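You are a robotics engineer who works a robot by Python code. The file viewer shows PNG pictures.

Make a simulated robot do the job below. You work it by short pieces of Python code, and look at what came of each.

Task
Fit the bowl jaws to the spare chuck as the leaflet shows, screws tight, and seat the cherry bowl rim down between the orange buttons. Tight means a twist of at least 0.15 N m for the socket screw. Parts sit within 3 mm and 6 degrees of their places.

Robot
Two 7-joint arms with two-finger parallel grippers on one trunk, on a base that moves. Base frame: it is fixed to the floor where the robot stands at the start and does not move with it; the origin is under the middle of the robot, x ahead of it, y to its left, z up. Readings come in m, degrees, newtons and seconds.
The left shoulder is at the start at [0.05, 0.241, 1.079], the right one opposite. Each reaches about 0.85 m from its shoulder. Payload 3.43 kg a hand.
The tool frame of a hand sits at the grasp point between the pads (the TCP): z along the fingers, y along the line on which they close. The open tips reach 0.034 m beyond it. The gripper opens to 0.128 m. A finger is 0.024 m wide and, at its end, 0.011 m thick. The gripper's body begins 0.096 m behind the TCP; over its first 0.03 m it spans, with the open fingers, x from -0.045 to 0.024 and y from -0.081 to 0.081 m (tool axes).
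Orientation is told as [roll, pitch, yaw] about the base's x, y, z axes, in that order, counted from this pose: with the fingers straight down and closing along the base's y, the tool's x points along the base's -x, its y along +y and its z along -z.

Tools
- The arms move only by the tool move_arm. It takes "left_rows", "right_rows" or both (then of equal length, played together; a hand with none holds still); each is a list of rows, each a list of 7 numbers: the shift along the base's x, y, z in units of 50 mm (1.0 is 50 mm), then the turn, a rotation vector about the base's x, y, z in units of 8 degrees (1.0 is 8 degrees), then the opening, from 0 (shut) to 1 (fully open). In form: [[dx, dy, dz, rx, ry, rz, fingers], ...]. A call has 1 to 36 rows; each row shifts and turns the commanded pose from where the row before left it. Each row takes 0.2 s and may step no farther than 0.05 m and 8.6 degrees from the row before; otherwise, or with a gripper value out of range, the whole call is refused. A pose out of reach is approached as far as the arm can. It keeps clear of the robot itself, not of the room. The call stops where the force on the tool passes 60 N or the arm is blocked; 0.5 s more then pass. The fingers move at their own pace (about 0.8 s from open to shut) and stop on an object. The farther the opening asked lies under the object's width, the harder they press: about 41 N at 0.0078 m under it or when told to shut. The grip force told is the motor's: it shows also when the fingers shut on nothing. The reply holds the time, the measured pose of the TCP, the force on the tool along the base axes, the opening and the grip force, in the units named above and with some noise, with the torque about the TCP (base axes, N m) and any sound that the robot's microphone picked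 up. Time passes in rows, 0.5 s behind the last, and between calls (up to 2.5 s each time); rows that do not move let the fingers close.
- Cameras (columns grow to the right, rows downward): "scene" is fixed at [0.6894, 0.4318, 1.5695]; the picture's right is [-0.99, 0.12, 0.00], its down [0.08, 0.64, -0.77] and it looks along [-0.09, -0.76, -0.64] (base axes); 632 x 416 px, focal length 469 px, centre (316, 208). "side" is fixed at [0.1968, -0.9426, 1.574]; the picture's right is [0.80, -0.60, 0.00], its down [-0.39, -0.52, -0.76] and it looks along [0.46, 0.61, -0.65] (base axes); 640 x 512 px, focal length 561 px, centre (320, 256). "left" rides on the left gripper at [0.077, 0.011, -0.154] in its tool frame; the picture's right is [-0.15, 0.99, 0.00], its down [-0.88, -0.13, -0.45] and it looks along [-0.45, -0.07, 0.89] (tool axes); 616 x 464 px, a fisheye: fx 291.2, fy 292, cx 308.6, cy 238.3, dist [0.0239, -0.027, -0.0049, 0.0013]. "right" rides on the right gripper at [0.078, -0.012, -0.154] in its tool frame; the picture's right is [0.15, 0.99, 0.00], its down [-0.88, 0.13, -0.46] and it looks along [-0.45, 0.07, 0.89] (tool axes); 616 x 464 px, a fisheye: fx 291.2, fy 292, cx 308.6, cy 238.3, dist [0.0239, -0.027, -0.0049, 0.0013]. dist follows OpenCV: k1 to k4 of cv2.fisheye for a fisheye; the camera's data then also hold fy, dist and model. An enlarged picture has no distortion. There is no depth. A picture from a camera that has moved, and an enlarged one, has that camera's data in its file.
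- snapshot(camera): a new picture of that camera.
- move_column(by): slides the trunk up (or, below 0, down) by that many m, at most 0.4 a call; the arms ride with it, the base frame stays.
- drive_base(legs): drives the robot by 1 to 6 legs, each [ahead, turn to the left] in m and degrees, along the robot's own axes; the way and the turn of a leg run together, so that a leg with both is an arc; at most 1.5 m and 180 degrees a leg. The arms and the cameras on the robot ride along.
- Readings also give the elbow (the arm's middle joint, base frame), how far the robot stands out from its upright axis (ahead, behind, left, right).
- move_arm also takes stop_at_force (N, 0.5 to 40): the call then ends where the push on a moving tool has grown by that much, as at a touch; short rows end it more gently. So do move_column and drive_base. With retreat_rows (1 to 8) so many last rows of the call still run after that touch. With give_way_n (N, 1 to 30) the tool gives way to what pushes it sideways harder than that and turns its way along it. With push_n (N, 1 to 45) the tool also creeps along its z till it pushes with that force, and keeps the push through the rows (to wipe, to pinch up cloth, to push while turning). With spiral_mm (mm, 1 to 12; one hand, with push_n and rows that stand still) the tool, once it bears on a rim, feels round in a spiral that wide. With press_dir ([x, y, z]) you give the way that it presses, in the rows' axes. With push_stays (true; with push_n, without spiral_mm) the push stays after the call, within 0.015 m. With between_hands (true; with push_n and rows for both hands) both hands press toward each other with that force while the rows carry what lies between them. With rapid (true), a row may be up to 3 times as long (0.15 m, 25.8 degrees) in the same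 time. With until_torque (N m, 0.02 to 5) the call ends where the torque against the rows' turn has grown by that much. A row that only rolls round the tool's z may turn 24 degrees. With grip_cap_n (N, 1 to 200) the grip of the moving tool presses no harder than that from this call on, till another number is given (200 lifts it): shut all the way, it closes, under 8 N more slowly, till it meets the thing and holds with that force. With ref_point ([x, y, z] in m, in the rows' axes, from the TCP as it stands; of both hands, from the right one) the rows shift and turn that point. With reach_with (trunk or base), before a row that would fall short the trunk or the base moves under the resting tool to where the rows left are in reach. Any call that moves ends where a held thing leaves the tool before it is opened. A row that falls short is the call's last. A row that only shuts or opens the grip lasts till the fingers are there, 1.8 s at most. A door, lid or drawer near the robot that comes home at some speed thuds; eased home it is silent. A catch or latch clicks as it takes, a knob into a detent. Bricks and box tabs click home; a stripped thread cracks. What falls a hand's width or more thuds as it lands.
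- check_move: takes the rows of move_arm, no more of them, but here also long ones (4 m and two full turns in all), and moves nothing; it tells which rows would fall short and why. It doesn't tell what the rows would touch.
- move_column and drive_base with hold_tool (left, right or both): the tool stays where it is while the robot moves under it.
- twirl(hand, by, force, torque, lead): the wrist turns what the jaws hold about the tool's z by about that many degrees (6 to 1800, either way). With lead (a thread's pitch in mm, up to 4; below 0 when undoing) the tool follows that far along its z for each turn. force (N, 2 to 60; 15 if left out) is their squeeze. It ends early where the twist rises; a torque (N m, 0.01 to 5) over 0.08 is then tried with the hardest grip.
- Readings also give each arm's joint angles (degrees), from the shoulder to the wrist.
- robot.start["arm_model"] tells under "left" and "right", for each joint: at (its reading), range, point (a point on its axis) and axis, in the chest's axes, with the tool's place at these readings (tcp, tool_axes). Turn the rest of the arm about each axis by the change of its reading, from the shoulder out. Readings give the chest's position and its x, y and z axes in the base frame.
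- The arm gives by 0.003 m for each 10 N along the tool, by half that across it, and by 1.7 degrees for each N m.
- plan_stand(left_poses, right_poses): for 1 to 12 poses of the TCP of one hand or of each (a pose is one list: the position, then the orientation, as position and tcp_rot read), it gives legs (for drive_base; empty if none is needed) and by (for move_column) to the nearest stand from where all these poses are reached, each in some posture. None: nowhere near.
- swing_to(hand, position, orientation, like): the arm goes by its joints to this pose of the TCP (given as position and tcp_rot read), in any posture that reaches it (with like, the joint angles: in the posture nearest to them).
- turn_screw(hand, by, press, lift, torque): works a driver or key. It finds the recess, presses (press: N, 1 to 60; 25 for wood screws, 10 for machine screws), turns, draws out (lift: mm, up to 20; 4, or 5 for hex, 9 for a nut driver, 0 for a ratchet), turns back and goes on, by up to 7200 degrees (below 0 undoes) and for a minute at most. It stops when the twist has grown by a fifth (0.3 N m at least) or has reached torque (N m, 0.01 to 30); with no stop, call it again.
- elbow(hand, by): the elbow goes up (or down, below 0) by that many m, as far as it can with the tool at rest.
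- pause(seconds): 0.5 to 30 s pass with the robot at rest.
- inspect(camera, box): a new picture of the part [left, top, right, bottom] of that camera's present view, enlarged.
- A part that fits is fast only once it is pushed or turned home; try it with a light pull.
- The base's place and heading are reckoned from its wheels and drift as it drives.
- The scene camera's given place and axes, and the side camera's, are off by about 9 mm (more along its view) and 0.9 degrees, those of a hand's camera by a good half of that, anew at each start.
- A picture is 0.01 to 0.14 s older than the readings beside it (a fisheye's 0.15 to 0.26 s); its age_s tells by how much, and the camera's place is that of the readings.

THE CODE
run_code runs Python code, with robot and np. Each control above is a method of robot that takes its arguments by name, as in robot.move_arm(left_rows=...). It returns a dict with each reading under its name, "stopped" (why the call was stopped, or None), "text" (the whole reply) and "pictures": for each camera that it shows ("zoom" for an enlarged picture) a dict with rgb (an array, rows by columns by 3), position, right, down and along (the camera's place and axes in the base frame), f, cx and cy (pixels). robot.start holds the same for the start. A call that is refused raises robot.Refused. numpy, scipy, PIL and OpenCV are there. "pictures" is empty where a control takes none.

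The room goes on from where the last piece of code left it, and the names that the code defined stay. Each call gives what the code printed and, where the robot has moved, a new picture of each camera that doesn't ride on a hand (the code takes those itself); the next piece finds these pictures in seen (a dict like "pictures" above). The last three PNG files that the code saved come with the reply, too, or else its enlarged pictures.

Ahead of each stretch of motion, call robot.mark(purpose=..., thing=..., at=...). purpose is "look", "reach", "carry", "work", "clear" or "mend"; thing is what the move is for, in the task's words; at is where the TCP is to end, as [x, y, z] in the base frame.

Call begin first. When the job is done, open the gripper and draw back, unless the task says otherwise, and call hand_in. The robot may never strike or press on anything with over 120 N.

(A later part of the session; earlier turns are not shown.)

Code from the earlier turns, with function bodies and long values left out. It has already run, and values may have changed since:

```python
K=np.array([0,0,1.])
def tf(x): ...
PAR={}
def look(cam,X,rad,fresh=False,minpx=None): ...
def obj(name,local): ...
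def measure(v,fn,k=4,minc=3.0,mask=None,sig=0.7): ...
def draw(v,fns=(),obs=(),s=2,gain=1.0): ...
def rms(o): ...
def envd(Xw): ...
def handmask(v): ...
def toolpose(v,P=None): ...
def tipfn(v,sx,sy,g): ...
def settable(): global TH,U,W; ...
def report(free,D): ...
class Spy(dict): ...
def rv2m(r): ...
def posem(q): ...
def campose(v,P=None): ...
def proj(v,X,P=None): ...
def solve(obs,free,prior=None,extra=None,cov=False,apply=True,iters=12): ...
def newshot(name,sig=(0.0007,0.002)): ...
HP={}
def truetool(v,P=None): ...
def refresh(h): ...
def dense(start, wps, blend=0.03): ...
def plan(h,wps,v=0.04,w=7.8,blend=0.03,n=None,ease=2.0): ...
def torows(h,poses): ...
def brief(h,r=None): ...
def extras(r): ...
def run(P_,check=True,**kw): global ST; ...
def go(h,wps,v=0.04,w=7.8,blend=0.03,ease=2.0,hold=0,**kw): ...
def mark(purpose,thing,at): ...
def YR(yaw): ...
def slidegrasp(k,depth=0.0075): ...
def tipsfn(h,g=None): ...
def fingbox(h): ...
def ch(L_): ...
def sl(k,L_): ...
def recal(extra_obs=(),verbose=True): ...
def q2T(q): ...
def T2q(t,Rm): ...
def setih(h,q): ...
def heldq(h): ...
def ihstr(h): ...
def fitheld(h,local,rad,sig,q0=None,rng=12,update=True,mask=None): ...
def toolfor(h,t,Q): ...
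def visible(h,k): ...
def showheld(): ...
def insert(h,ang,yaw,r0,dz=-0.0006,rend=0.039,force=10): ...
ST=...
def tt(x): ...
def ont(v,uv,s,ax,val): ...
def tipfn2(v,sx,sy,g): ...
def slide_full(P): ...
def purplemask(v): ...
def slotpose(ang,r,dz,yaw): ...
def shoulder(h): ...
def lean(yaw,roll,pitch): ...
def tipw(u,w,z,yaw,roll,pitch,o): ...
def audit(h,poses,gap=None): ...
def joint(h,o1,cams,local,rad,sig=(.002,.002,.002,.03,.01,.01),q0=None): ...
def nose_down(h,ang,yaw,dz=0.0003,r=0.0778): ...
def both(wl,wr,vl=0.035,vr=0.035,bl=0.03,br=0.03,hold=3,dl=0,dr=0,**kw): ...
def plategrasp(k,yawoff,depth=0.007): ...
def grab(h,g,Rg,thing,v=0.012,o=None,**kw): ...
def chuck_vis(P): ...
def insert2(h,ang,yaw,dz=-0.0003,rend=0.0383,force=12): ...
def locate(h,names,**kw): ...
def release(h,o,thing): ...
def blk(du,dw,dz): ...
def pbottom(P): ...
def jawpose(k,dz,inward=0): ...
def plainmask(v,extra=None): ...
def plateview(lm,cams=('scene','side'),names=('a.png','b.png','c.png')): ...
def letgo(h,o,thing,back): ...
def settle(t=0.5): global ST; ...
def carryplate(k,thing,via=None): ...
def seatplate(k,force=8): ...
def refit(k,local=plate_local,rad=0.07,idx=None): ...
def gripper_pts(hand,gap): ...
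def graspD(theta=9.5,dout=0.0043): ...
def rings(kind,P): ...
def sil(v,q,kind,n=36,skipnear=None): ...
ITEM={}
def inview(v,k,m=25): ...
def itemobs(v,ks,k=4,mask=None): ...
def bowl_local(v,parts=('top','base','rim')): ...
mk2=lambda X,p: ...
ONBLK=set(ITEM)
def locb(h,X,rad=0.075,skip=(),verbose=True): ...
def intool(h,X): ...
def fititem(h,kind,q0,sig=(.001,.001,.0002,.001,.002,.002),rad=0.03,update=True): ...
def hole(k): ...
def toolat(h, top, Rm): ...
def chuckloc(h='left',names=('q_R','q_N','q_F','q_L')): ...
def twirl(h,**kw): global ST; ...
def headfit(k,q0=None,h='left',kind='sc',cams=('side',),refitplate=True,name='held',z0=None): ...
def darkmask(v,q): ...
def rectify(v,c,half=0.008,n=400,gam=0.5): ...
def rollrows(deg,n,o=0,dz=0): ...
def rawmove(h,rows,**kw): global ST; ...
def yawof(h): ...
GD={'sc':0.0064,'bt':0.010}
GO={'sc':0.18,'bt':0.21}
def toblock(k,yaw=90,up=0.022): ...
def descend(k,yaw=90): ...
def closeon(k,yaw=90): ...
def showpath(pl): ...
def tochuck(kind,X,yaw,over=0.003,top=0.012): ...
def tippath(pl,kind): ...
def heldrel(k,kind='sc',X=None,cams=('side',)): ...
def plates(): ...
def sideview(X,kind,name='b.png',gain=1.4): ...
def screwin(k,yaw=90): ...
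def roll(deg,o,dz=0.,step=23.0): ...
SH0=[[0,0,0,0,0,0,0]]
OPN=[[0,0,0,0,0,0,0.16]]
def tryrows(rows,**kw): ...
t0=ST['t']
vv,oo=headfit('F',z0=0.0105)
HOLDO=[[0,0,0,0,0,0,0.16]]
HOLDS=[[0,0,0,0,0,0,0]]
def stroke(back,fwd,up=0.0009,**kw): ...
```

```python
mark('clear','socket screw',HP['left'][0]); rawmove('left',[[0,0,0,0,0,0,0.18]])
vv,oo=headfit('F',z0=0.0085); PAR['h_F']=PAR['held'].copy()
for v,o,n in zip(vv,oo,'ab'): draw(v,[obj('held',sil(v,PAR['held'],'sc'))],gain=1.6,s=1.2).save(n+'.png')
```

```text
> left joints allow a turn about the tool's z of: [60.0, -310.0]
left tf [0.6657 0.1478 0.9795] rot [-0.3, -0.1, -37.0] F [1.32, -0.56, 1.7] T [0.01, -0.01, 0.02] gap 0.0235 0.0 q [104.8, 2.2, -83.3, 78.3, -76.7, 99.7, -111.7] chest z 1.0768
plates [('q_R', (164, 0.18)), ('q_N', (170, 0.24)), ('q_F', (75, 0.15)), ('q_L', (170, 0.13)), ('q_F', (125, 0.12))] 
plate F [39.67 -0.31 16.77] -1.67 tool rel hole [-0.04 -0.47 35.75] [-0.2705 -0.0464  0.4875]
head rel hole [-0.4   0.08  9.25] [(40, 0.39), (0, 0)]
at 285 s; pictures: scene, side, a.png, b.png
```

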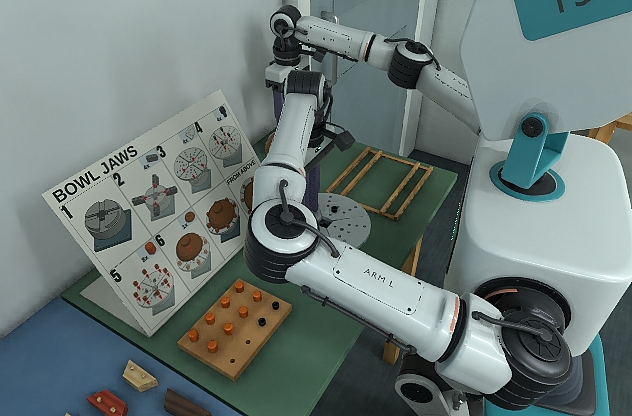

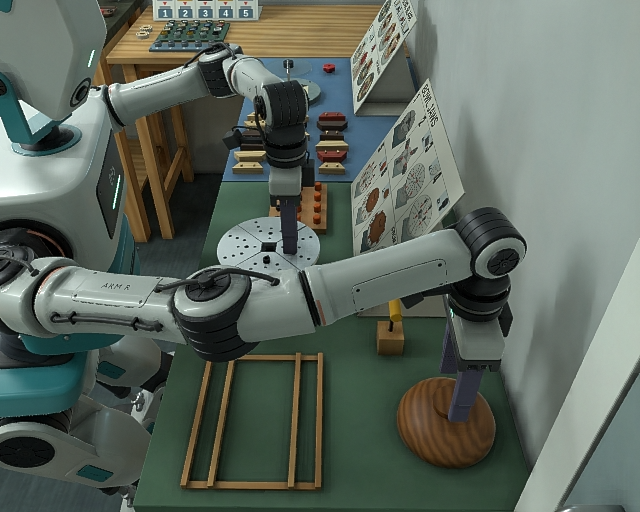

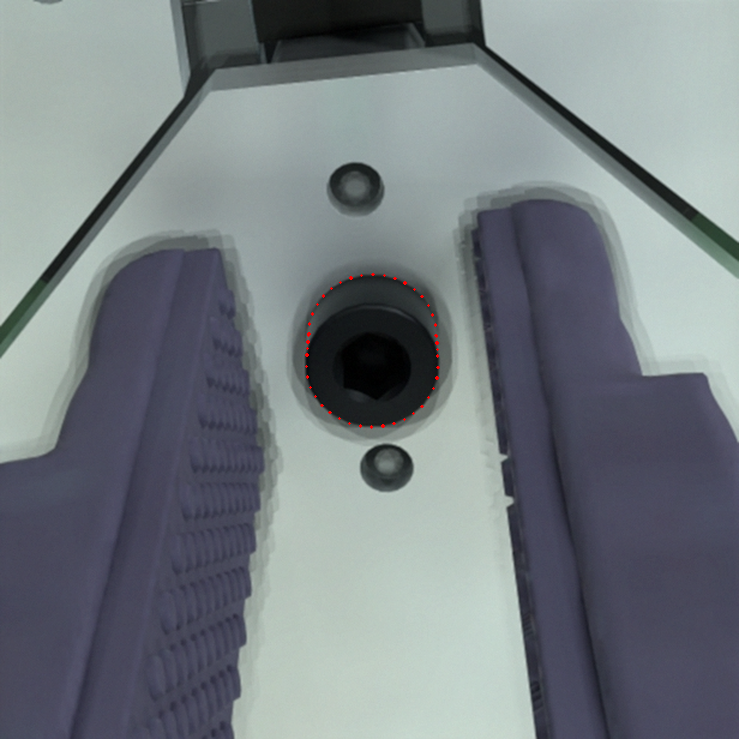

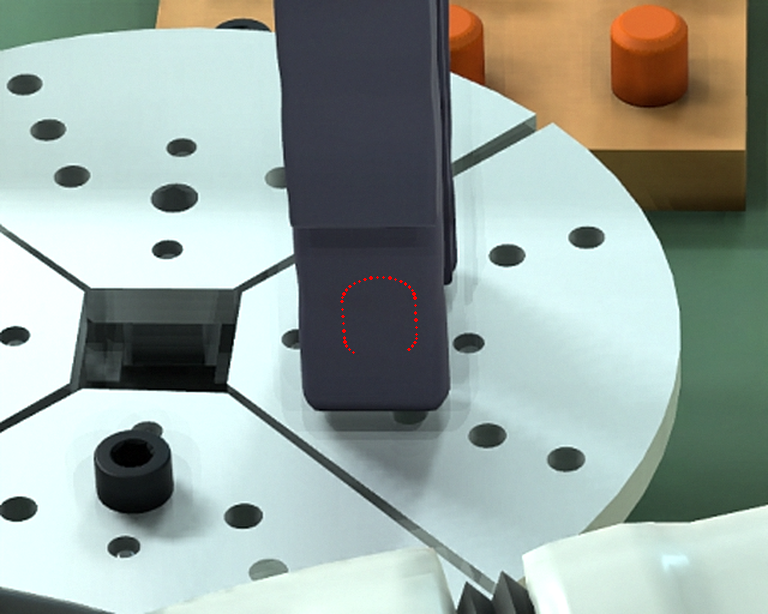

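```python
def headside(k,name=None,kind='sc',X=None,z0=0.008,cams=('side','scene')):
    name=name or 'h_'+k; X=hole(k) if X is None else X; q0=np.r_[X+K*z0,0,0,0]; PAR[name]=q0.copy()
    vv=[look(c,q0[:3],0.03,fresh=True,minpx=30) for c in cams]
    for kk in(8,4,2):
        oo=[measure(v,obj(name,sil(v,PAR[name],kind)),kk,minc=4,sig=1.0) for v in vv]
        solve(oo,{name:[0,1,2]},{name:(q0,np.array([.0004,.0004,.002,1,1,1]))})
    print(name,'rel hole',np.round(tf(PAR[name][:3]-X)*1000,2),[rms(o) for o in oo]); return vv
g,pl=toblock('sc1')
mark('reach','socket screw',g)
run({'left':pl+[pl[-1]]*3})
for k in 'RF': refit('q_'+k,idx=[0,1,3]); headside(k)
v=descend('sc1'); draw(v,[tipsfn('left')]+[obj(k,sil(v,PAR[k],ITEM[k])) for k in ONBLK],gain=1.6,s=1.2).save('a.png')
```

```text
> left joints allow a turn about the tool's z of: [130.0, -210.0]
left tf [0.6253 0.3677 0.912 ] rot [0.1, 0.1, 52.4] F [0.32, -0.64, 0.01] T [0.0, 0.01, 0.01] gap 0.0235 0.1 q [103.2, 42.5, -93.4, 108.0, -79.0, 92.2, -35.0] chest z 1.0766
  miss mm [-0.56 -0.75  2.29] deg [-0.14  0.05  0.05]
q_R scene (160, 0.11) (160, 0.16)
q_R side (128, 0.13) (128, 0.13)
q_R [ -0.1008 -40.2262  16.8118] -92.25983546981676 [ 0.0759 -0.0749]
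h_R rel hole [-0.02 -0.    7.75] [(33, 0.49), (37, 0.34)]
q_F scene (152, 0.11) (152, 0.14)
q_F side (159, 0.12) (159, 0.12)
q_F [39.6764 -0.296  16.766 ] -1.6675522820621933 [0.0497 0.0291]
h_F rel hole [0.29 0.04 7.88] [(37, 0.37), (37, 0.2)]
shot65 corr [ 1.04  0.36 -0.89  0.22  0.4  -0.25] sd [0.17 0.25 0.14 1.26 0.91 0.32] {'bt00': (46, 0.39), 'bt01': (40, 0.34), 'bt02': (0, 0), 'bt03': (0, 0), 'bt11': (44, 0.22), 'bt12': (45, 0.15), 'bt13': (27, 0.3), 'sc0': (29, 0.46), 'sc1': (34, 0.35), 'block': (32, 0.12)} 
  tool [0.6252 0.3693 0.9103] [-0.0184  0.1475 90.0337]
top in tool [ 0.07  0.   32.99]
  > left joints allow a turn about the tool's z of: [130.0, -210.0]
left tf [0.6259 0.368  0.9053] rot [0.1, 0.1, 52.4] F [0.2, 0.04, -0.07] T [0.0, 0.02, 0.01] gap 0.0235 0.0 q [102.6, 42.5, -93.6, 108.2, -79.5, 91.6, -34.9] chest z 1.0766
  miss mm [-0.08 -1.59  0.82] deg [-0.2   0.07  0.04]
shot66 corr [ 0.96  0.69 -0.77  2.99  0.09 -0.64] sd [0.16 0.26 0.14 1.32 0.91 0.33] {'bt00': (45, 0.34), 'bt01': (36, 0.39), 'bt02': (0, 0), 'bt03': (1, 1.34), 'bt11': (44, 0.17), 'bt12': (45, 0.13), 'bt13': (19, 0.24), 'sc0': (29, 0.48), 'sc1': (36, 0.31), 'block': (28, 0.2)} 
  tool [0.6252 0.3691 0.9051] [ 0.0407  0.0645 90.0031]
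top in tool [-0.14  0.   27.81]
at 289 s; pictures: scene, side, a.png
```

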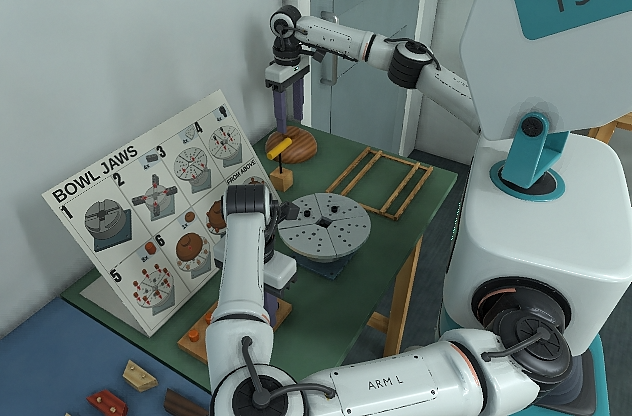

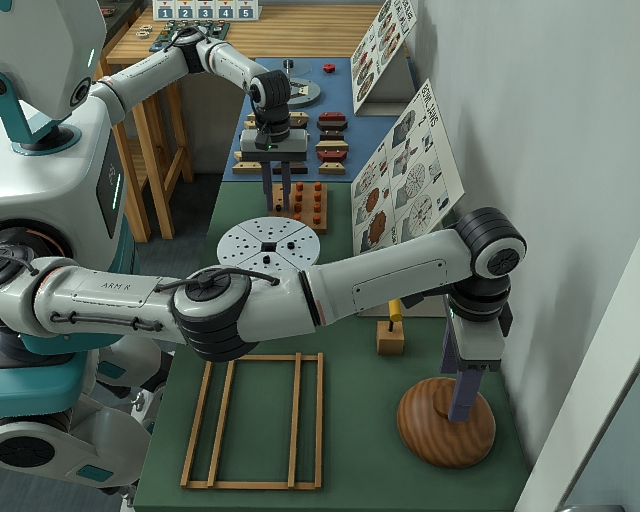

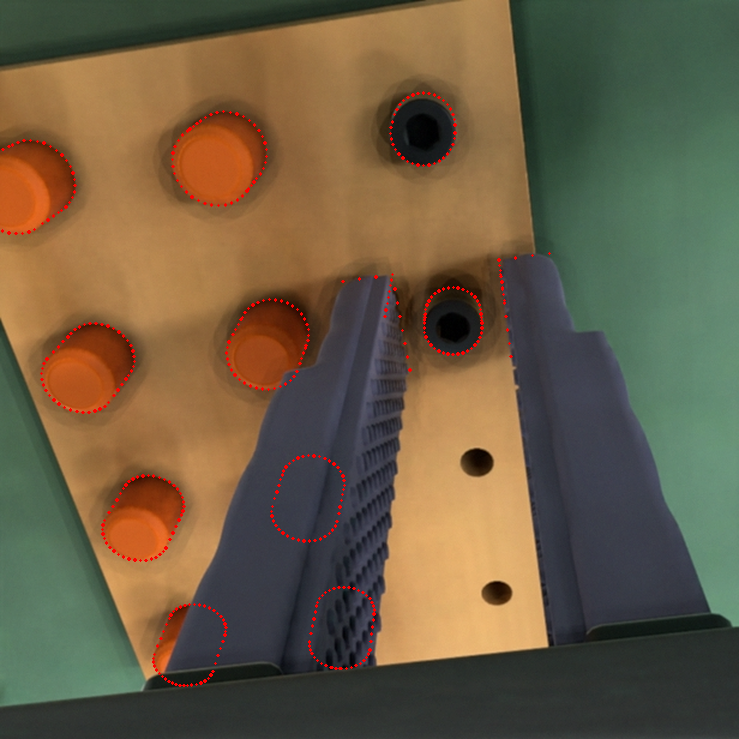

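```python
def closeon(k,yaw=90,tol=0.0005):
    kind=ITEM[k]; o=GO[kind]; g=PAR[k][:3]+K*(0.034-GD[kind]); c=PAR[k][:3]*0.6+blk(0,0,0.01)*0.4
    p,Rm=HP['left']; e=intool('left',PAR[k][:3]); ez=e[2]-(0.034-GD[kind])
    if abs(e[0])<tol and abs(e[1])<0.001 and abs(ez)<0.0008: run({'left':[(p,Rm,0)]},check=False)
    else:
        g=p+0.6*(g-p); run({'left':[(g,Rm,o),(g,Rm,0)]},check=False)
    ONBLK.discard(k); locb('left',c,verbose=False); v,o=fititem('left',kind,PAR[k]); return v,o
v,o=closeon('sc1')
pl=tochuck('sc',hole('N'),90); tippath(pl,'sc')
mark('carry','socket screw',toolat('left',hole('N')+K*0.012,YR(90))[0])
run({'left':pl+[pl[-1]]*4})
heldrel('N'); sideview(hole('N')+K*0.01,'sc')
```

```text
> left joints allow a turn about the tool's z of: [130.0, -210.0]
left tf [0.6259 0.3681 0.9053] rot [0.1, 0.1, 52.4] F [0.21, -0.04, -0.03] T [0.02, 0.01, 0.05] gap 0.0111 41.0 q [102.6, 42.5, -93.6, 108.2, -79.5, 91.6, -34.9] chest z 1.0766
  miss mm [-0.1  -1.48  0.61] deg [-0.17 -0.01  0.04]
held (31, 0.61) move [ 0.02 -0.12  0.06] in tool [-0.02 -0.08 27.63]
[0.625 0.369 0.864] r 0.219 over plate -77 over block -1
[0.625 0.368 0.887] r 0.218 over plate -55 over block 21
[0.622 0.35  0.912] r 0.200 over plate -29 over block 47
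[0.617 0.323 0.93 ] r 0.173 over plate -12 over block 64
[0.612 0.295 0.946] r 0.145 over plate 5 over block 81
[0.607 0.265 0.956] r 0.116 over plate 15 over block 91
[0.601 0.233 0.959] r 0.086 over plate 18 over block 94
[0.596 0.201 0.959] r 0.059 over plate 18 over block 94
[0.59  0.168 0.959] r 0.041 over plate 18 over block 94
[0.587 0.151 0.952] r 0.040 over plate 11 over block 87
[0.587 0.151 0.944] r 0.040 over plate 3 over block 79
  > left joints allow a turn about the tool's z of: [160.0, -230.0]
left tf [0.5872 0.15   0.9944] rot [0.2, -0.3, 52.4] F [0.19, -0.17, -0.12] T [-0.01, -0.03, 0.05] gap 0.0111 41.4 q [113.7, 7.3, -86.9, 95.7, -65.8, 93.7, -10.6] chest z 1.0796
  miss mm [ 0.14 -0.83  0.41] deg [ 0.16  0.02 -0.13]
[('left', 'q_R', (163, 0.13)), ('left', 'q_N', (110, 0.17)), ('left', 'q_F', (160, 0.12)), ('left', 'q_L', (96, 0.14)), ('side', 'q_R', (125, 0.15)), ('side', 'q_N', (138, 0.12)), ('side', 'q_F', (159, 0.12)), ('side', 'q_L', (152, 0.07))]
{'R': [-0.1, -40.23, -2.28], 'N': [-39.95, 0.56, -0.38], 'F': [39.66, -0.32, -1.67], 'L': [-0.19, 40.13, -0.1]}
tool tilt/yaw [ 0.1337 -0.218  90.0564]
head rel hole [ 1.05 -0.17 24.54] tip [ 1.   -0.04  2.54]
at 293 s; pictures: scene, side, b.png
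```

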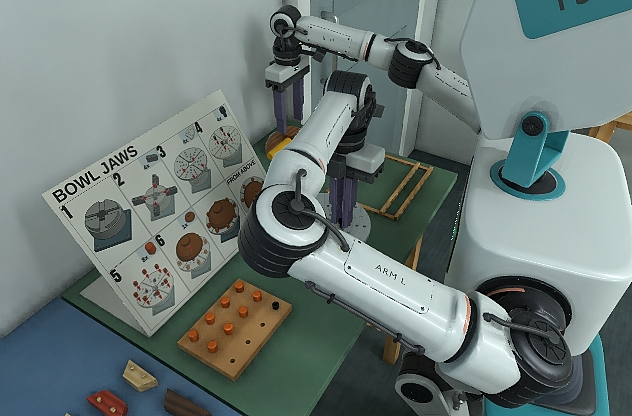

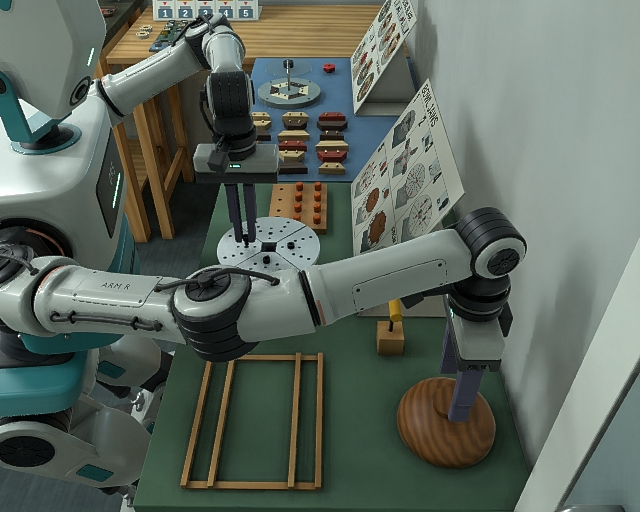

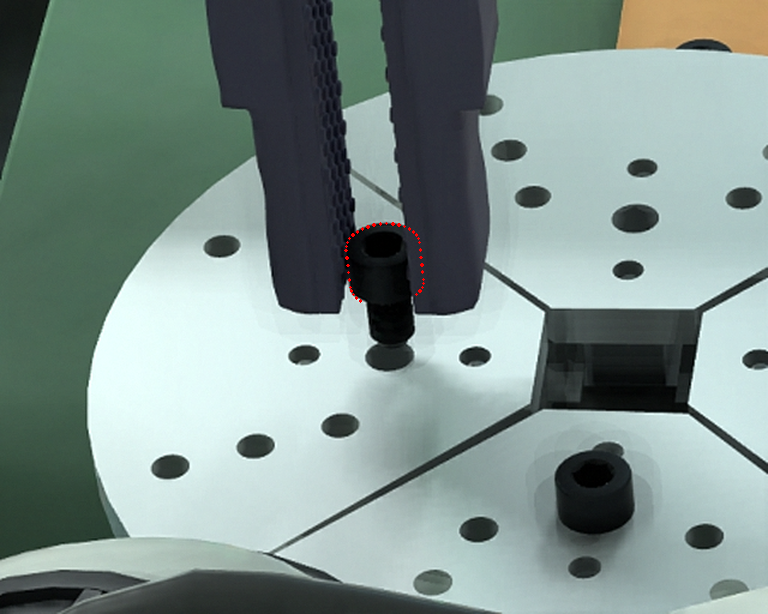

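```python
screwin('N')
```

```text
> left joints allow a turn about the tool's z of: [160.0, -230.0]
  > stopped in row 10 (left hand): the force on the tool changed by as much as was asked; the commanded pose now lies on the row's line, as far along as the tool got
left tf [0.5873 0.1498 0.9827] rot [-0.1, 0.4, 52.4] F [0.2, -0.7, 0.2] T [-0.01, 0.01, 0.02] gap 0.0111 40.8 q [112.6, 7.8, -87.6, 97.6, -67.1, 92.0, -9.7] chest z 1.0796
[('left', 'q_R', (163, 0.14)), ('left', 'q_N', (102, 0.19)), ('left', 'q_F', (159, 0.14)), ('left', 'q_L', (91, 0.1)), ('side', 'q_R', (124, 0.16)), ('side', 'q_N', (114, 0.15)), ('side', 'q_F', (159, 0.12)), ('side', 'q_L', (151, 0.07))]
{'R': [-0.1, -40.23, -2.27], 'N': [-40.1, 0.6, -0.34], 'F': [39.66, -0.32, -1.67], 'L': [-0.17, 40.13, -0.07]}
tool tilt/yaw [-0.0685  0.2116 90.0822]
head rel hole [ 0.09 -0.34 12.14] tip [ 0.11 -0.39 -9.86]
at 296 s; pictures: scene, side, b.png
```

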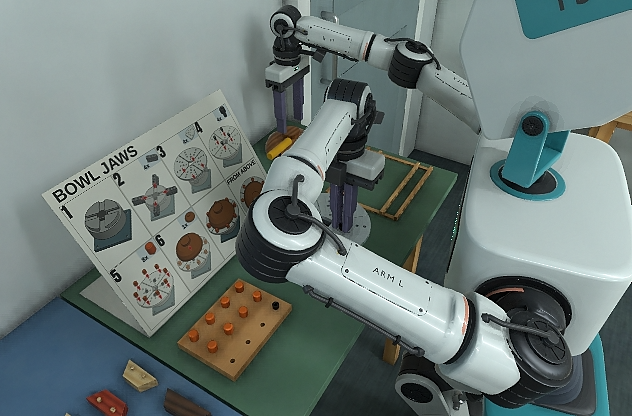

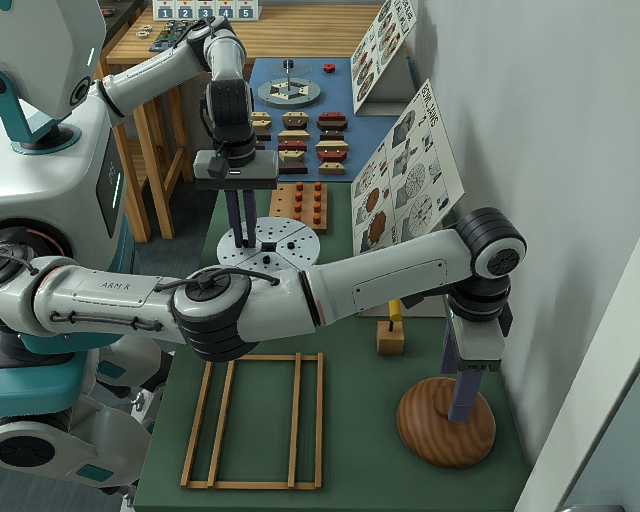

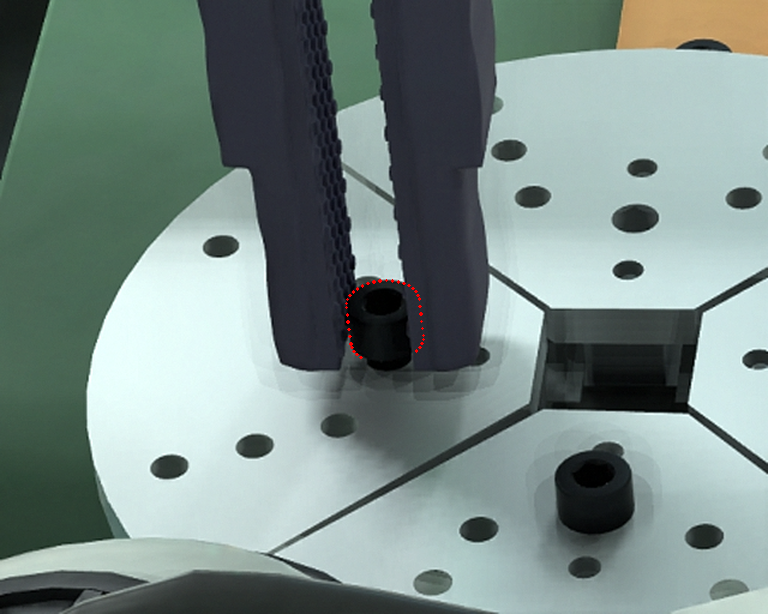

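```python
def rundown(k):
    mark('work','socket screw',HP['left'][0]-K*0.004)
    tipz=HP['left'][0][2]-0.034-hole(k)[2]; up=max(0,(0.0020-(tipz-0.00457))/4); print('tips',tipz,'up',up)
    rawmove('left',roll(145,0,-0.0007)+HOLDS+OPN)
    stroke(300,300,up)
    vv,oo=headfit(k,z0=0.0105)
    if PAR['held'][2]-hole(k)[2]>0.0113: print('not going down'); return
    stroke(300,300,up); stroke(300,300,up)
    rawmove('left',roll(-300,0.16,up)+HOLDO+SH0)
    rawmove('left',roll(180,0,-0.0007)[:-1]+[[0,0,0,0,0,-1,0]]*6,until_torque=0.12); print(ST['stopped'],ST['t'],yawof('left'))
    mark('clear','socket screw',HP['left'][0]); rawmove('left',[[0,0,0,0,0,0,0.18]])
    vv,oo=headfit(k,z0=0.008); PAR['h_'+k]=PAR['held'].copy()
    for v,o,n in zip(vv,oo,'ab'): draw(v,[obj('held',sil(v,PAR['held'],'sc'))],gain=1.6,s=1.2).save(n+'.png')
rundown('N')
```

```text
tips 0.005773139349334655 up 0.00019921516266633633
  > left joints allow a turn about the tool's z of: [20.0, -360.0]
left tf [0.5873 0.1501 0.9823] rot [0.0, 0.1, -92.9] F [-0.35, -0.11, -0.58] T [-0.01, 0.01, -0.02] gap 0.0202 0.0 q [102.6, 6.3, -77.3, 97.3, -75.4, 102.1, -151.7] chest z 1.0794
  > left joints allow a turn about the tool's z of: [20.0, -360.0]
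left tf [0.5867 0.1506 0.9807] rot [0.0, 0.0, -92.8] F [-0.19, -0.29, -0.06] T [0.01, -0.01, 0.0] gap 0.0202 0.0 q [102.7, 6.6, -77.7, 97.7, -75.3, 101.6, -151.6] chest z 1.08
plates [('q_R', (47, 0.11)), ('q_N', (115, 0.2)), ('q_F', (133, 0.15)), ('q_L', (170, 0.15)), ('q_N', (125, 0.11))] 
plate N [-40.29   0.52  16.83] 179.46 tool rel hole [-0.11  0.28 38.02] [ -0.1698   0.0026 -55.1009]
head rel hole [ 0.24 -0.21 10.58] [(39, 0.89), (25, 0.29)]
  > left joints allow a turn about the tool's z of: [20.0, -360.0]
left tf [0.5854 0.1496 0.9783] rot [0.0, 0.3, -92.8] F [0.19, -0.02, -0.86] T [0.0, -0.02, -0.04] gap 0.0202 0.1 q [102.0, 6.3, -77.4, 97.6, -75.9, 102.2, -151.5] chest z 1.0809
  > left joints allow a turn about the tool's z of: [20.0, -360.0]
left tf [0.5863 0.1516 0.9783] rot [0.2, 0.1, -92.7] F [-0.24, -0.37, 0.04] T [0.02, 0.01, -0.02] gap 0.0202 0.1 q [102.1, 6.4, -77.2, 97.7, -75.9, 102.2, -151.4] chest z 1.0769
  > left joints allow a turn about the tool's z of: [320.0, -70.0]
left tf [0.5868 0.1517 0.978 ] rot [0.0, 0.3, -152.9] F [-0.34, -0.2, -0.09] T [-0.01, 0.02, 0.0] gap 0.0114 41.1 q [136.3, 3.2, -112.6, 97.7, -43.9, 71.4, 131.1] chest z 1.0785
  > left joints allow a turn about the tool's z of: [100.0, -290.0]
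left tf [0.5874 0.1493 0.9766] rot [-0.2, 0.3, -7.4] F [-3.4, -1.5, 0.6] T [0.02, 0.16, 0.08] gap 0.0114 41.0 q [107.6, 7.5, -83.5, 98.0, -71.2, 95.7, -67.8] chest z 1.0806
None 327.8 30.15210212884095
  > left joints allow a turn about the tool's z of: [100.0, -290.0]
left tf [0.5865 0.1504 0.9759] rot [-0.2, 0.3, -7.5] F [-1.52, -0.88, -0.11] T [-0.05, -0.03, -0.01] gap 0.0235 0.0 q [107.6, 7.7, -83.5, 98.1, -71.2, 95.7, -67.9] chest z 1.0806
plates [('q_R', (134, 0.11)), ('q_N', (139, 0.17)), ('q_F', (48, 0.11)), ('q_L', (84, 0.12)), ('q_N', (102, 0.1))] 
plate N [-39.71   0.35  16.83] 179.07 tool rel hole [-0.74  1.   34.97] [-0.2956  0.2249 30.1289]
head rel hole [-0.5  -0.41  8.54] [(33, 0.76), (0, 0)]
at 329 s; pictures: scene, side, a.png, b.png
```

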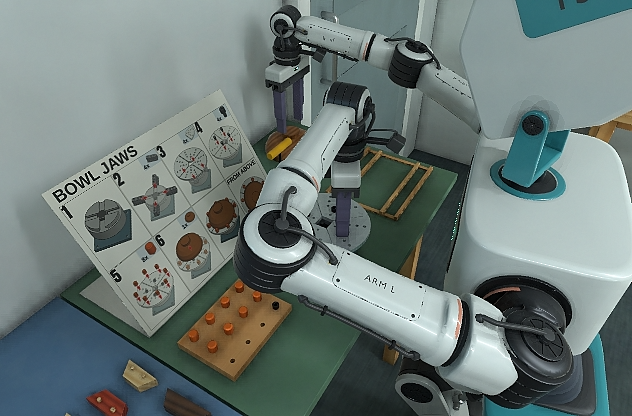

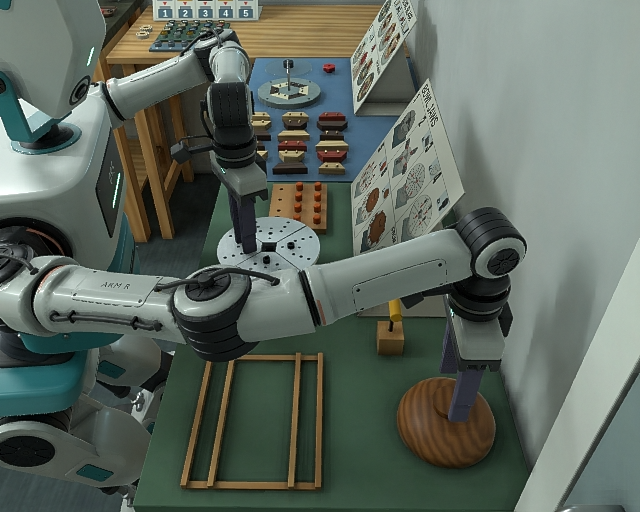

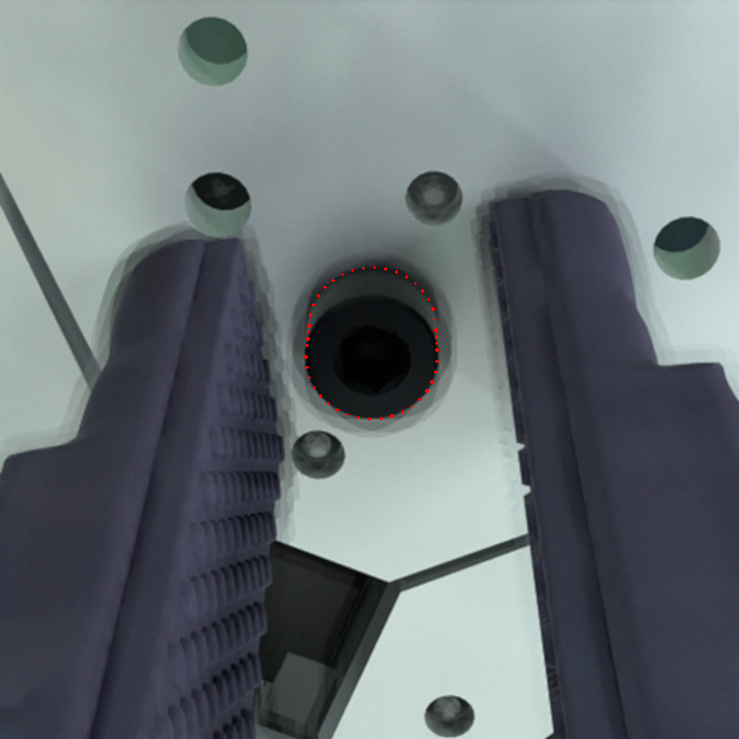

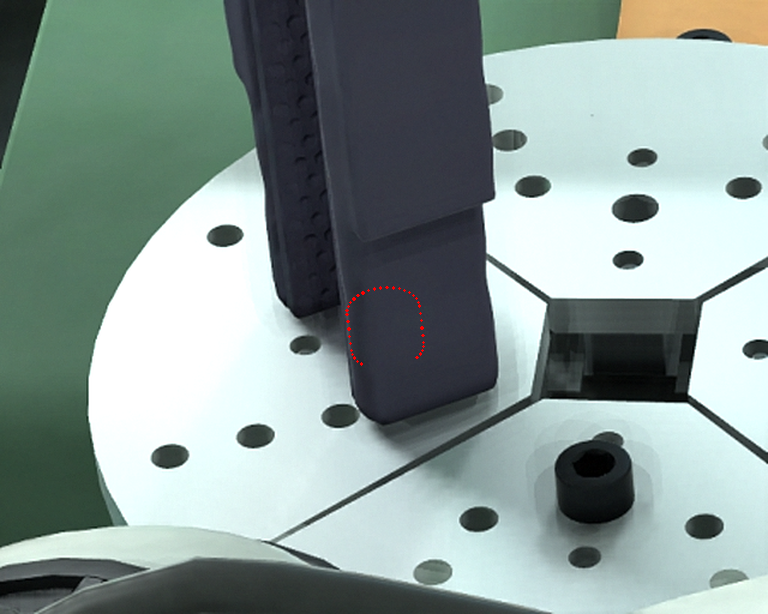

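```python
g,pl=toblock('sc0'); showpath(pl)
mark('reach','socket screw',g)
run({'left':pl+[pl[-1]]*3})
refit('q_N',idx=[0,1,3]); headside('N',cams=('side',))
v=descend('sc0'); draw(v,[tipsfn('left')]+[obj(k,sil(v,PAR[k],ITEM[k])) for k in ONBLK],gain=1.6,s=1.2).save('a.png')
```

```text
[0.587 0.151 0.953] r 0.040 over plate 11
[0.59  0.165 0.963] r 0.040 over plate 22
[0.596 0.196 0.963] r 0.055 over plate 22
[0.603 0.226 0.963] r 0.079 over plate 22
[0.609 0.255 0.963] r 0.107 over plate 21
[0.614 0.278 0.955] r 0.128 over plate 14
[0.618 0.294 0.942] r 0.144 over plate 1
[0.621 0.309 0.926] r 0.158 over plate -15
[0.624 0.323 0.907] r 0.173 over plate -35
[0.625 0.327 0.884] r 0.177 over plate -58
[0.625 0.327 0.875] r 0.177 over plate -67
  > left joints allow a turn about the tool's z of: [140.0, -220.0]
left tf [0.6235 0.3258 0.9091] rot [0.3, 0.0, 52.5] F [-0.18, 0.03, -0.32] T [-0.01, 0.02, 0.02] gap 0.0235 0.0 q [105.0, 36.0, -95.5, 107.6, -77.2, 89.8, -29.4] chest z 1.0782
  miss mm [-3.35 -1.47  0.07] deg [0.1  0.22 0.1 ]
q_N scene (162, 0.13) (162, 0.13)
q_N side (156, 0.1) (156, 0.09)
q_N [-39.7077   0.3505  16.8342] 179.08439229415288 [0.0291 0.0311]
h_N rel hole [-0.18 -0.15  7.72] [(37, 0.37)]
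shot72 corr [ 2.78  0.71 -0.13  0.9   0.16 -0.3 ] sd [0.19 0.28 0.19 1.32 1.06 0.45] {'bt00': (41, 0.3), 'bt01': (0, 0), 'bt02': (0, 0), 'bt03': (0, 0), 'bt10': (46, 0.33), 'bt11': (45, 0.1), 'bt12': (31, 0.26), 'sc0': (44, 0.41), 'block': (27, 0.22)} 
  tool [0.6235 0.3281 0.9089] [ 0.2697  0.0189 90.0865]
top in tool [ 0.88 -1.81 31.57]
  > left joints allow a turn about the tool's z of: [140.0, -220.0]
left tf [0.6265 0.3254 0.9063] rot [-0.1, -0.3, 52.4] F [0.13, 0.13, 0.24] T [0.02, -0.02, 0.01] gap 0.0235 0.1 q [104.6, 35.6, -95.8, 107.6, -78.1, 89.3, -29.1] chest z 1.0782
  miss mm [ 1.08 -1.    0.69] deg [ 0.04 -0.27  0.02]
shot73 corr [-0.54  0.08 -0.42  2.48  1.33  0.04] sd [0.19 0.31 0.2  1.48 1.09 0.47] {'bt00': (33, 0.46), 'bt01': (0, 0), 'bt02': (1, 2.79), 'bt03': (0, 0), 'bt10': (46, 0.23), 'bt11': (46, 0.1), 'bt12': (18, 0.19), 'sc0': (46, 0.41), 'block': (24, 0.16)} 
  tool [0.6254 0.3261 0.9052] [-0.0459 -0.2642 90.0252]
top in tool [-0.96  0.23 27.94]
at 332 s; pictures: scene, side, a.png
```

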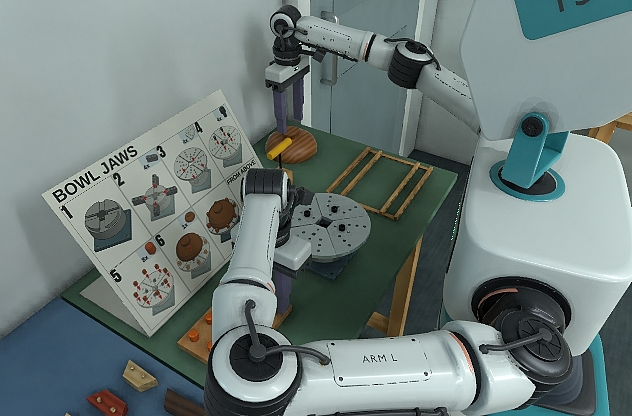

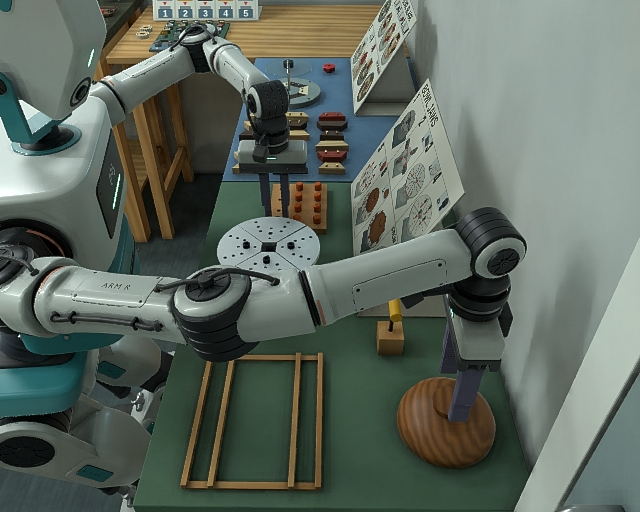

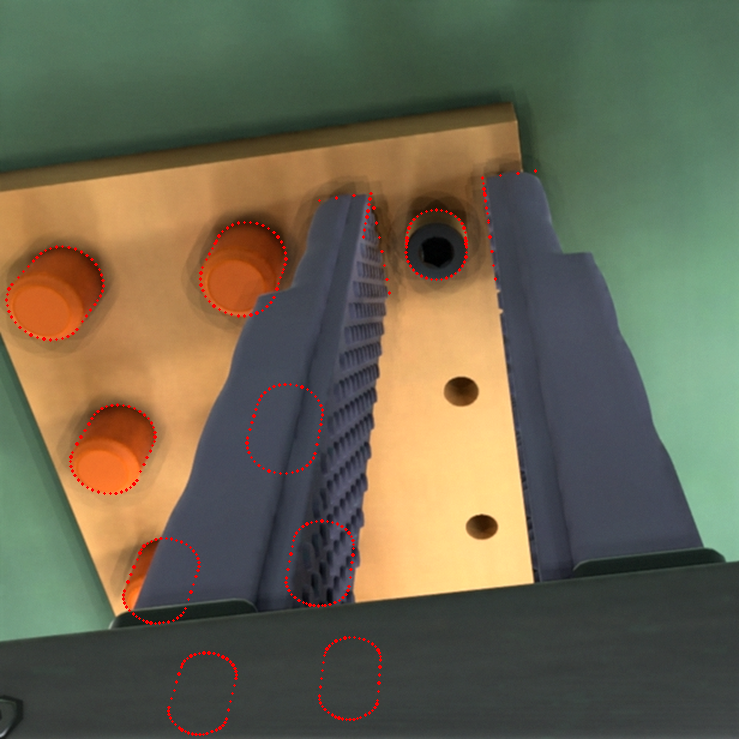

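```python
v,o=closeon('sc0')
pl=tochuck('sc',hole('L'),90); tippath(pl,'sc')
mark('carry','socket screw',toolat('left',hole('L')+K*0.012,YR(90))[0])
run({'left':pl+[pl[-1]]*4})
heldrel('L'); sideview(hole('L')+K*0.01,'sc')
```

```text
> left joints allow a turn about the tool's z of: [140.0, -220.0]
left tf [0.6265 0.3255 0.9063] rot [-0.1, -0.3, 52.4] F [-0.1, -0.2, -0.6] T [0.03, 0.01, 0.03] gap 0.0114 41.4 q [104.6, 35.6, -95.8, 107.6, -78.1, 89.3, -29.1] chest z 1.0782
  miss mm [ 0.95 -0.52  0.64] deg [-0.16 -0.08  0.01]
held (36, 0.88) move [ 0.71 -0.13  0.1 ] in tool [-0.52 -0.2  27.81]
[0.626 0.327 0.864] r 0.177 over plate -77 over block -1
[0.626 0.327 0.885] r 0.176 over plate -56 over block 20
[0.626 0.315 0.914] r 0.165 over plate -28 over block 48
[0.626 0.294 0.937] r 0.144 over plate -4 over block 72
[0.626 0.268 0.954] r 0.118 over plate 12 over block 88
[0.627 0.238 0.959] r 0.088 over plate 18 over block 94
[0.627 0.207 0.959] r 0.057 over plate 18 over block 94
[0.627 0.19  0.952] r 0.040 over plate 10 over block 87
[0.627 0.19  0.944] r 0.040 over plate 3 over block 79
  > left joints allow a turn about the tool's z of: [150.0, -230.0]
left tf [0.6277 0.1878 0.9954] rot [0.3, -0.1, 52.5] F [-0.26, -0.13, -0.11] T [-0.04, -0.02, 0.01] gap 0.0114 40.5 q [113.0, 11.8, -89.6, 91.7, -67.0, 94.3, -19.5] chest z 1.0803
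  miss mm [-0.25 -0.95  0.35] deg [0.02 0.2  0.02]
[('left', 'q_R', (165, 0.23)), ('left', 'q_N', (163, 0.14)), ('left', 'q_F', (164, 0.13)), ('left', 'q_L', (98, 0.17)), ('side', 'q_R', (126, 0.12)), ('side', 'q_N', (156, 0.09)), ('side', 'q_F', (159, 0.11)), ('side', 'q_L', (157, 0.09))]
{'R': [-0.11, -40.25, -2.28], 'N': [-39.71, 0.34, -0.93], 'F': [39.67, -0.31, -1.67], 'L': [-0.18, 40.12, -0.12]}
tool tilt/yaw [ 0.2335 -0.0095 90.1351]
head rel hole [ 0.73 -0.79 24.47] tip [ 0.59 -0.87  2.47]
at 336 s; pictures: scene, side, b.png
```

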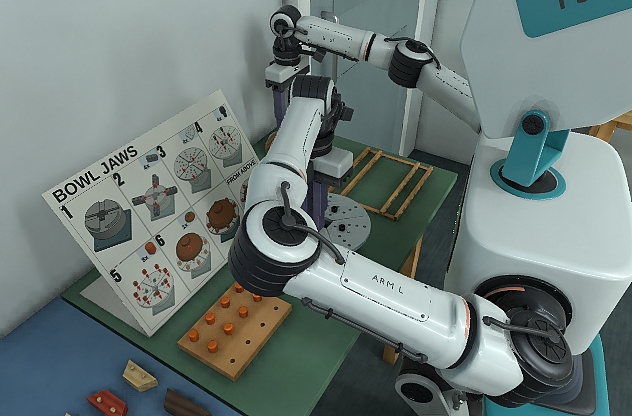

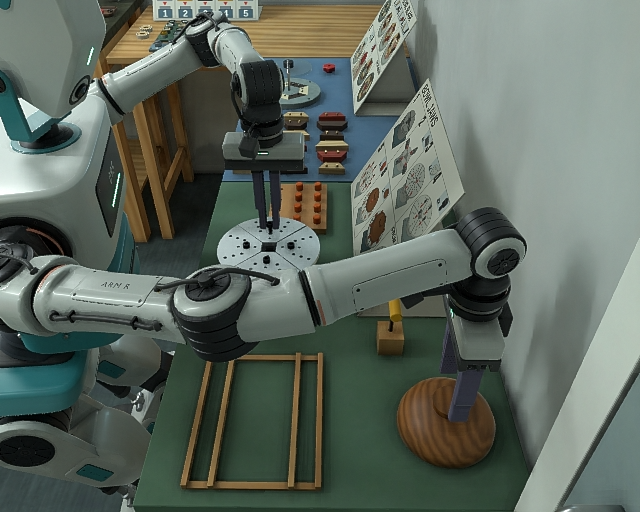

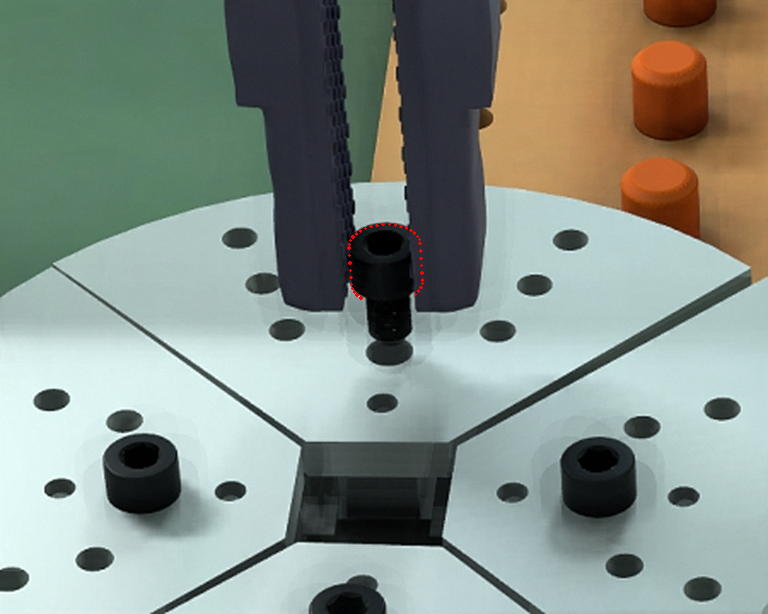

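```python
screwin('L')
```

```text
> left joints allow a turn about the tool's z of: [150.0, -230.0]
  > stopped in row 11 (left hand): the force on the tool changed by as much as was asked; the commanded pose now lies on the row's line, as far along as the tool got
left tf [0.6263 0.1894 0.9817] rot [0.2, 0.0, 52.5] F [-0.3, 0.3, -0.9] T [0.01, 0.0, 0.0] gap 0.0114 40.7 q [111.9, 12.2, -90.4, 93.1, -68.2, 93.1, -19.0] chest z 1.0803
[('left', 'q_R', (167, 0.22)), ('left', 'q_N', (163, 0.13)), ('left', 'q_F', (163, 0.12)), ('left', 'q_L', (93, 0.08)), ('side', 'q_R', (125, 0.14)), ('side', 'q_N', (156, 0.08)), ('side', 'q_F', (159, 0.11)), ('side', 'q_L', (143, 0.11))]
{'R': [-0.1, -40.24, -2.28], 'N': [-39.71, 0.34, -0.93], 'F': [39.67, -0.31, -1.68], 'L': [-0.31, 40.37, -0.1]}
tool tilt/yaw [ 0.2066 -0.0508 90.117 ]
head rel hole [ 0.26  0.15 11.88] tip [  0.13   0.07 -10.12]
at 339 s; pictures: scene, side, b.png
```

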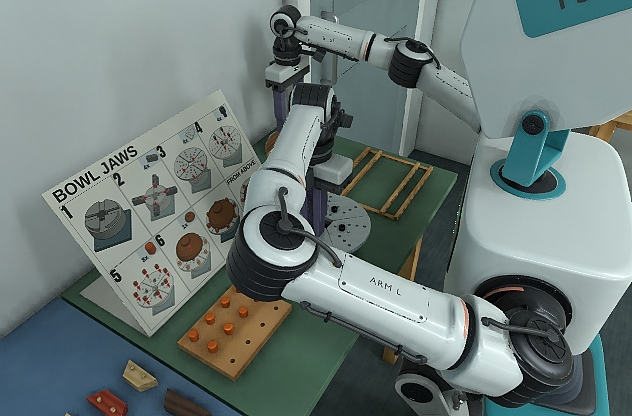

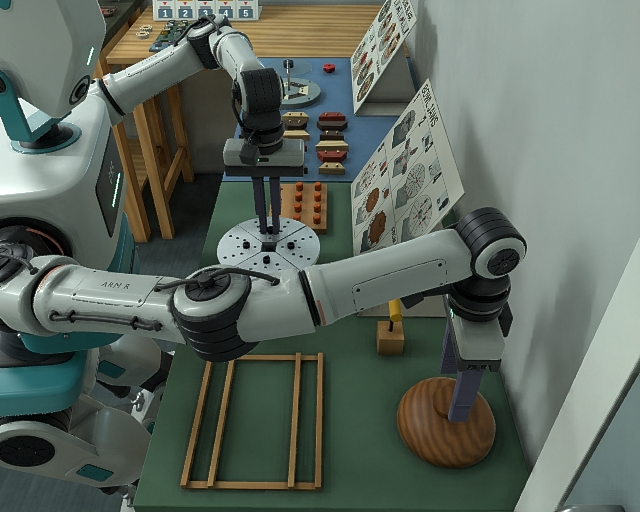

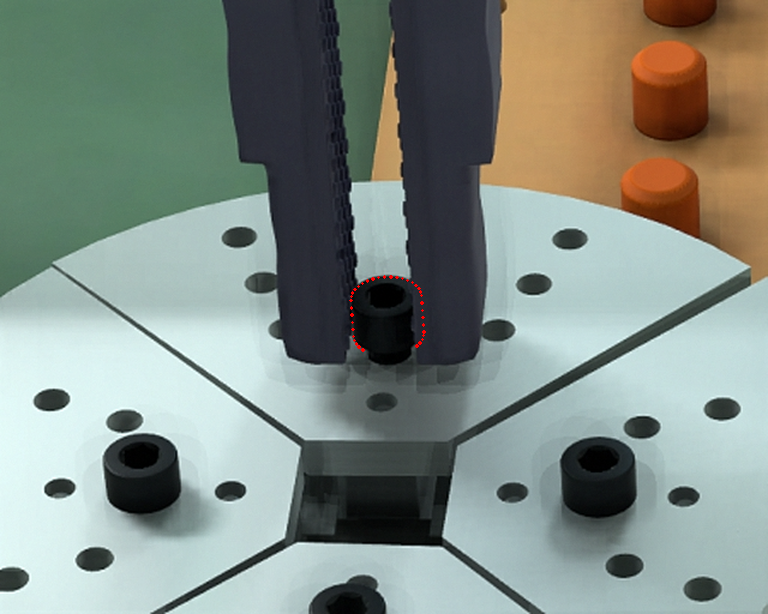

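```python
rundown('L')
```

```text
tips 0.005688913610255808 up 0.00022027159743604808
  > left joints allow a turn about the tool's z of: [10.0, -360.0]
left tf [0.6267 0.1878 0.9811] rot [0.2, 0.2, -92.8] F [-0.12, 0.45, 0.3] T [-0.02, 0.03, 0.03] gap 0.0204 0.1 q [101.4, 11.1, -78.5, 93.3, -77.9, 103.0, -160.9] chest z 1.0811
  > left joints allow a turn about the tool's z of: [10.0, -360.0]
left tf [0.6278 0.1891 0.9795] rot [0.0, -0.1, -92.2] F [-0.11, 0.2, -0.02] T [0.02, 0.04, -0.02] gap 0.0204 0.1 q [100.5, 11.2, -77.6, 93.6, -78.5, 103.5, -160.5] chest z 1.0806
plates [('q_R', (55, 0.22)), ('q_N', (135, 0.15)), ('q_F', (84, 0.09)), ('q_L', (135, 0.15)), ('q_L', (110, 0.11))] 
plate L [ 0.38 39.72 16.8 ] 88.26 tool rel hole [ 0.26 -0.03 37.51] [ -0.105   -0.0217 -54.8101]
head rel hole [-0.14  0.28 10.58] [(39, 0.93), (22, 0.27)]
  > left joints allow a turn about the tool's z of: [10.0, -360.0]
left tf [0.6276 0.1909 0.979 ] rot [0.4, 0.0, -92.8] F [-0.21, -0.47, 0.27] T [0.01, 0.0, 0.0] gap 0.0204 0.1 q [102.4, 11.7, -80.0, 93.8, -77.0, 101.4, -161.2] chest z 1.081
  > left joints allow a turn about the tool's z of: [10.0, -360.0]
left tf [0.6259 0.1886 0.9779] rot [0.4, -0.1, -92.8] F [-0.03, -0.41, 0.84] T [0.02, 0.04, 0.01] gap 0.0204 0.0 q [102.3, 11.7, -79.7, 94.1, -77.2, 101.5, -160.9] chest z 1.0797
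  > left joints allow a turn about the tool's z of: [310.0, -80.0]
left tf [0.6259 0.1881 0.9776] rot [0.3, 0.0, -152.5] F [-0.23, -0.11, -0.08] T [0.0, -0.02, -0.02] gap 0.0114 41.0 q [131.1, 8.4, -113.4, 94.2, -49.3, 74.8, 126.1] chest z 1.0802
  > left joints allow a turn about the tool's z of: [90.0, -290.0]
left tf [0.6277 0.1906 0.9771] rot [0.1, 0.0, -7.5] F [0.2, -0.2, 0.2] T [0.01, 0.02, 0.04] gap 0.0114 40.3 q [107.4, 12.2, -86.2, 93.6, -72.4, 96.3, -77.4] chest z 1.0809
None 370.7 30.092436180095618
  > left joints allow a turn about the tool's z of: [90.0, -290.0]
left tf [0.6273 0.1903 0.9772] rot [0.1, 0.0, -7.6] F [0.4, -0.17, -0.26] T [-0.04, -0.01, -0.02] gap 0.0234 0.1 q [107.5, 12.2, -86.2, 93.6, -72.3, 96.3, -77.4] chest z 1.0809
plates [('q_R', (159, 0.14)), ('q_N', (165, 0.16)), ('q_F', (106, 0.12)), ('q_L', (121, 0.1)), ('q_L', (118, 0.12))] 
plate L [ 0.26 39.66 16.8 ] 88.11 tool rel hole [-0.52 -0.03 34.4 ] [ 0.1075  0.0247 30.1318]
head rel hole [-0.53  0.03  8.98] [(31, 0.7), (0, 0)]
at 372 s; pictures: scene, side, a.png, b.png
```

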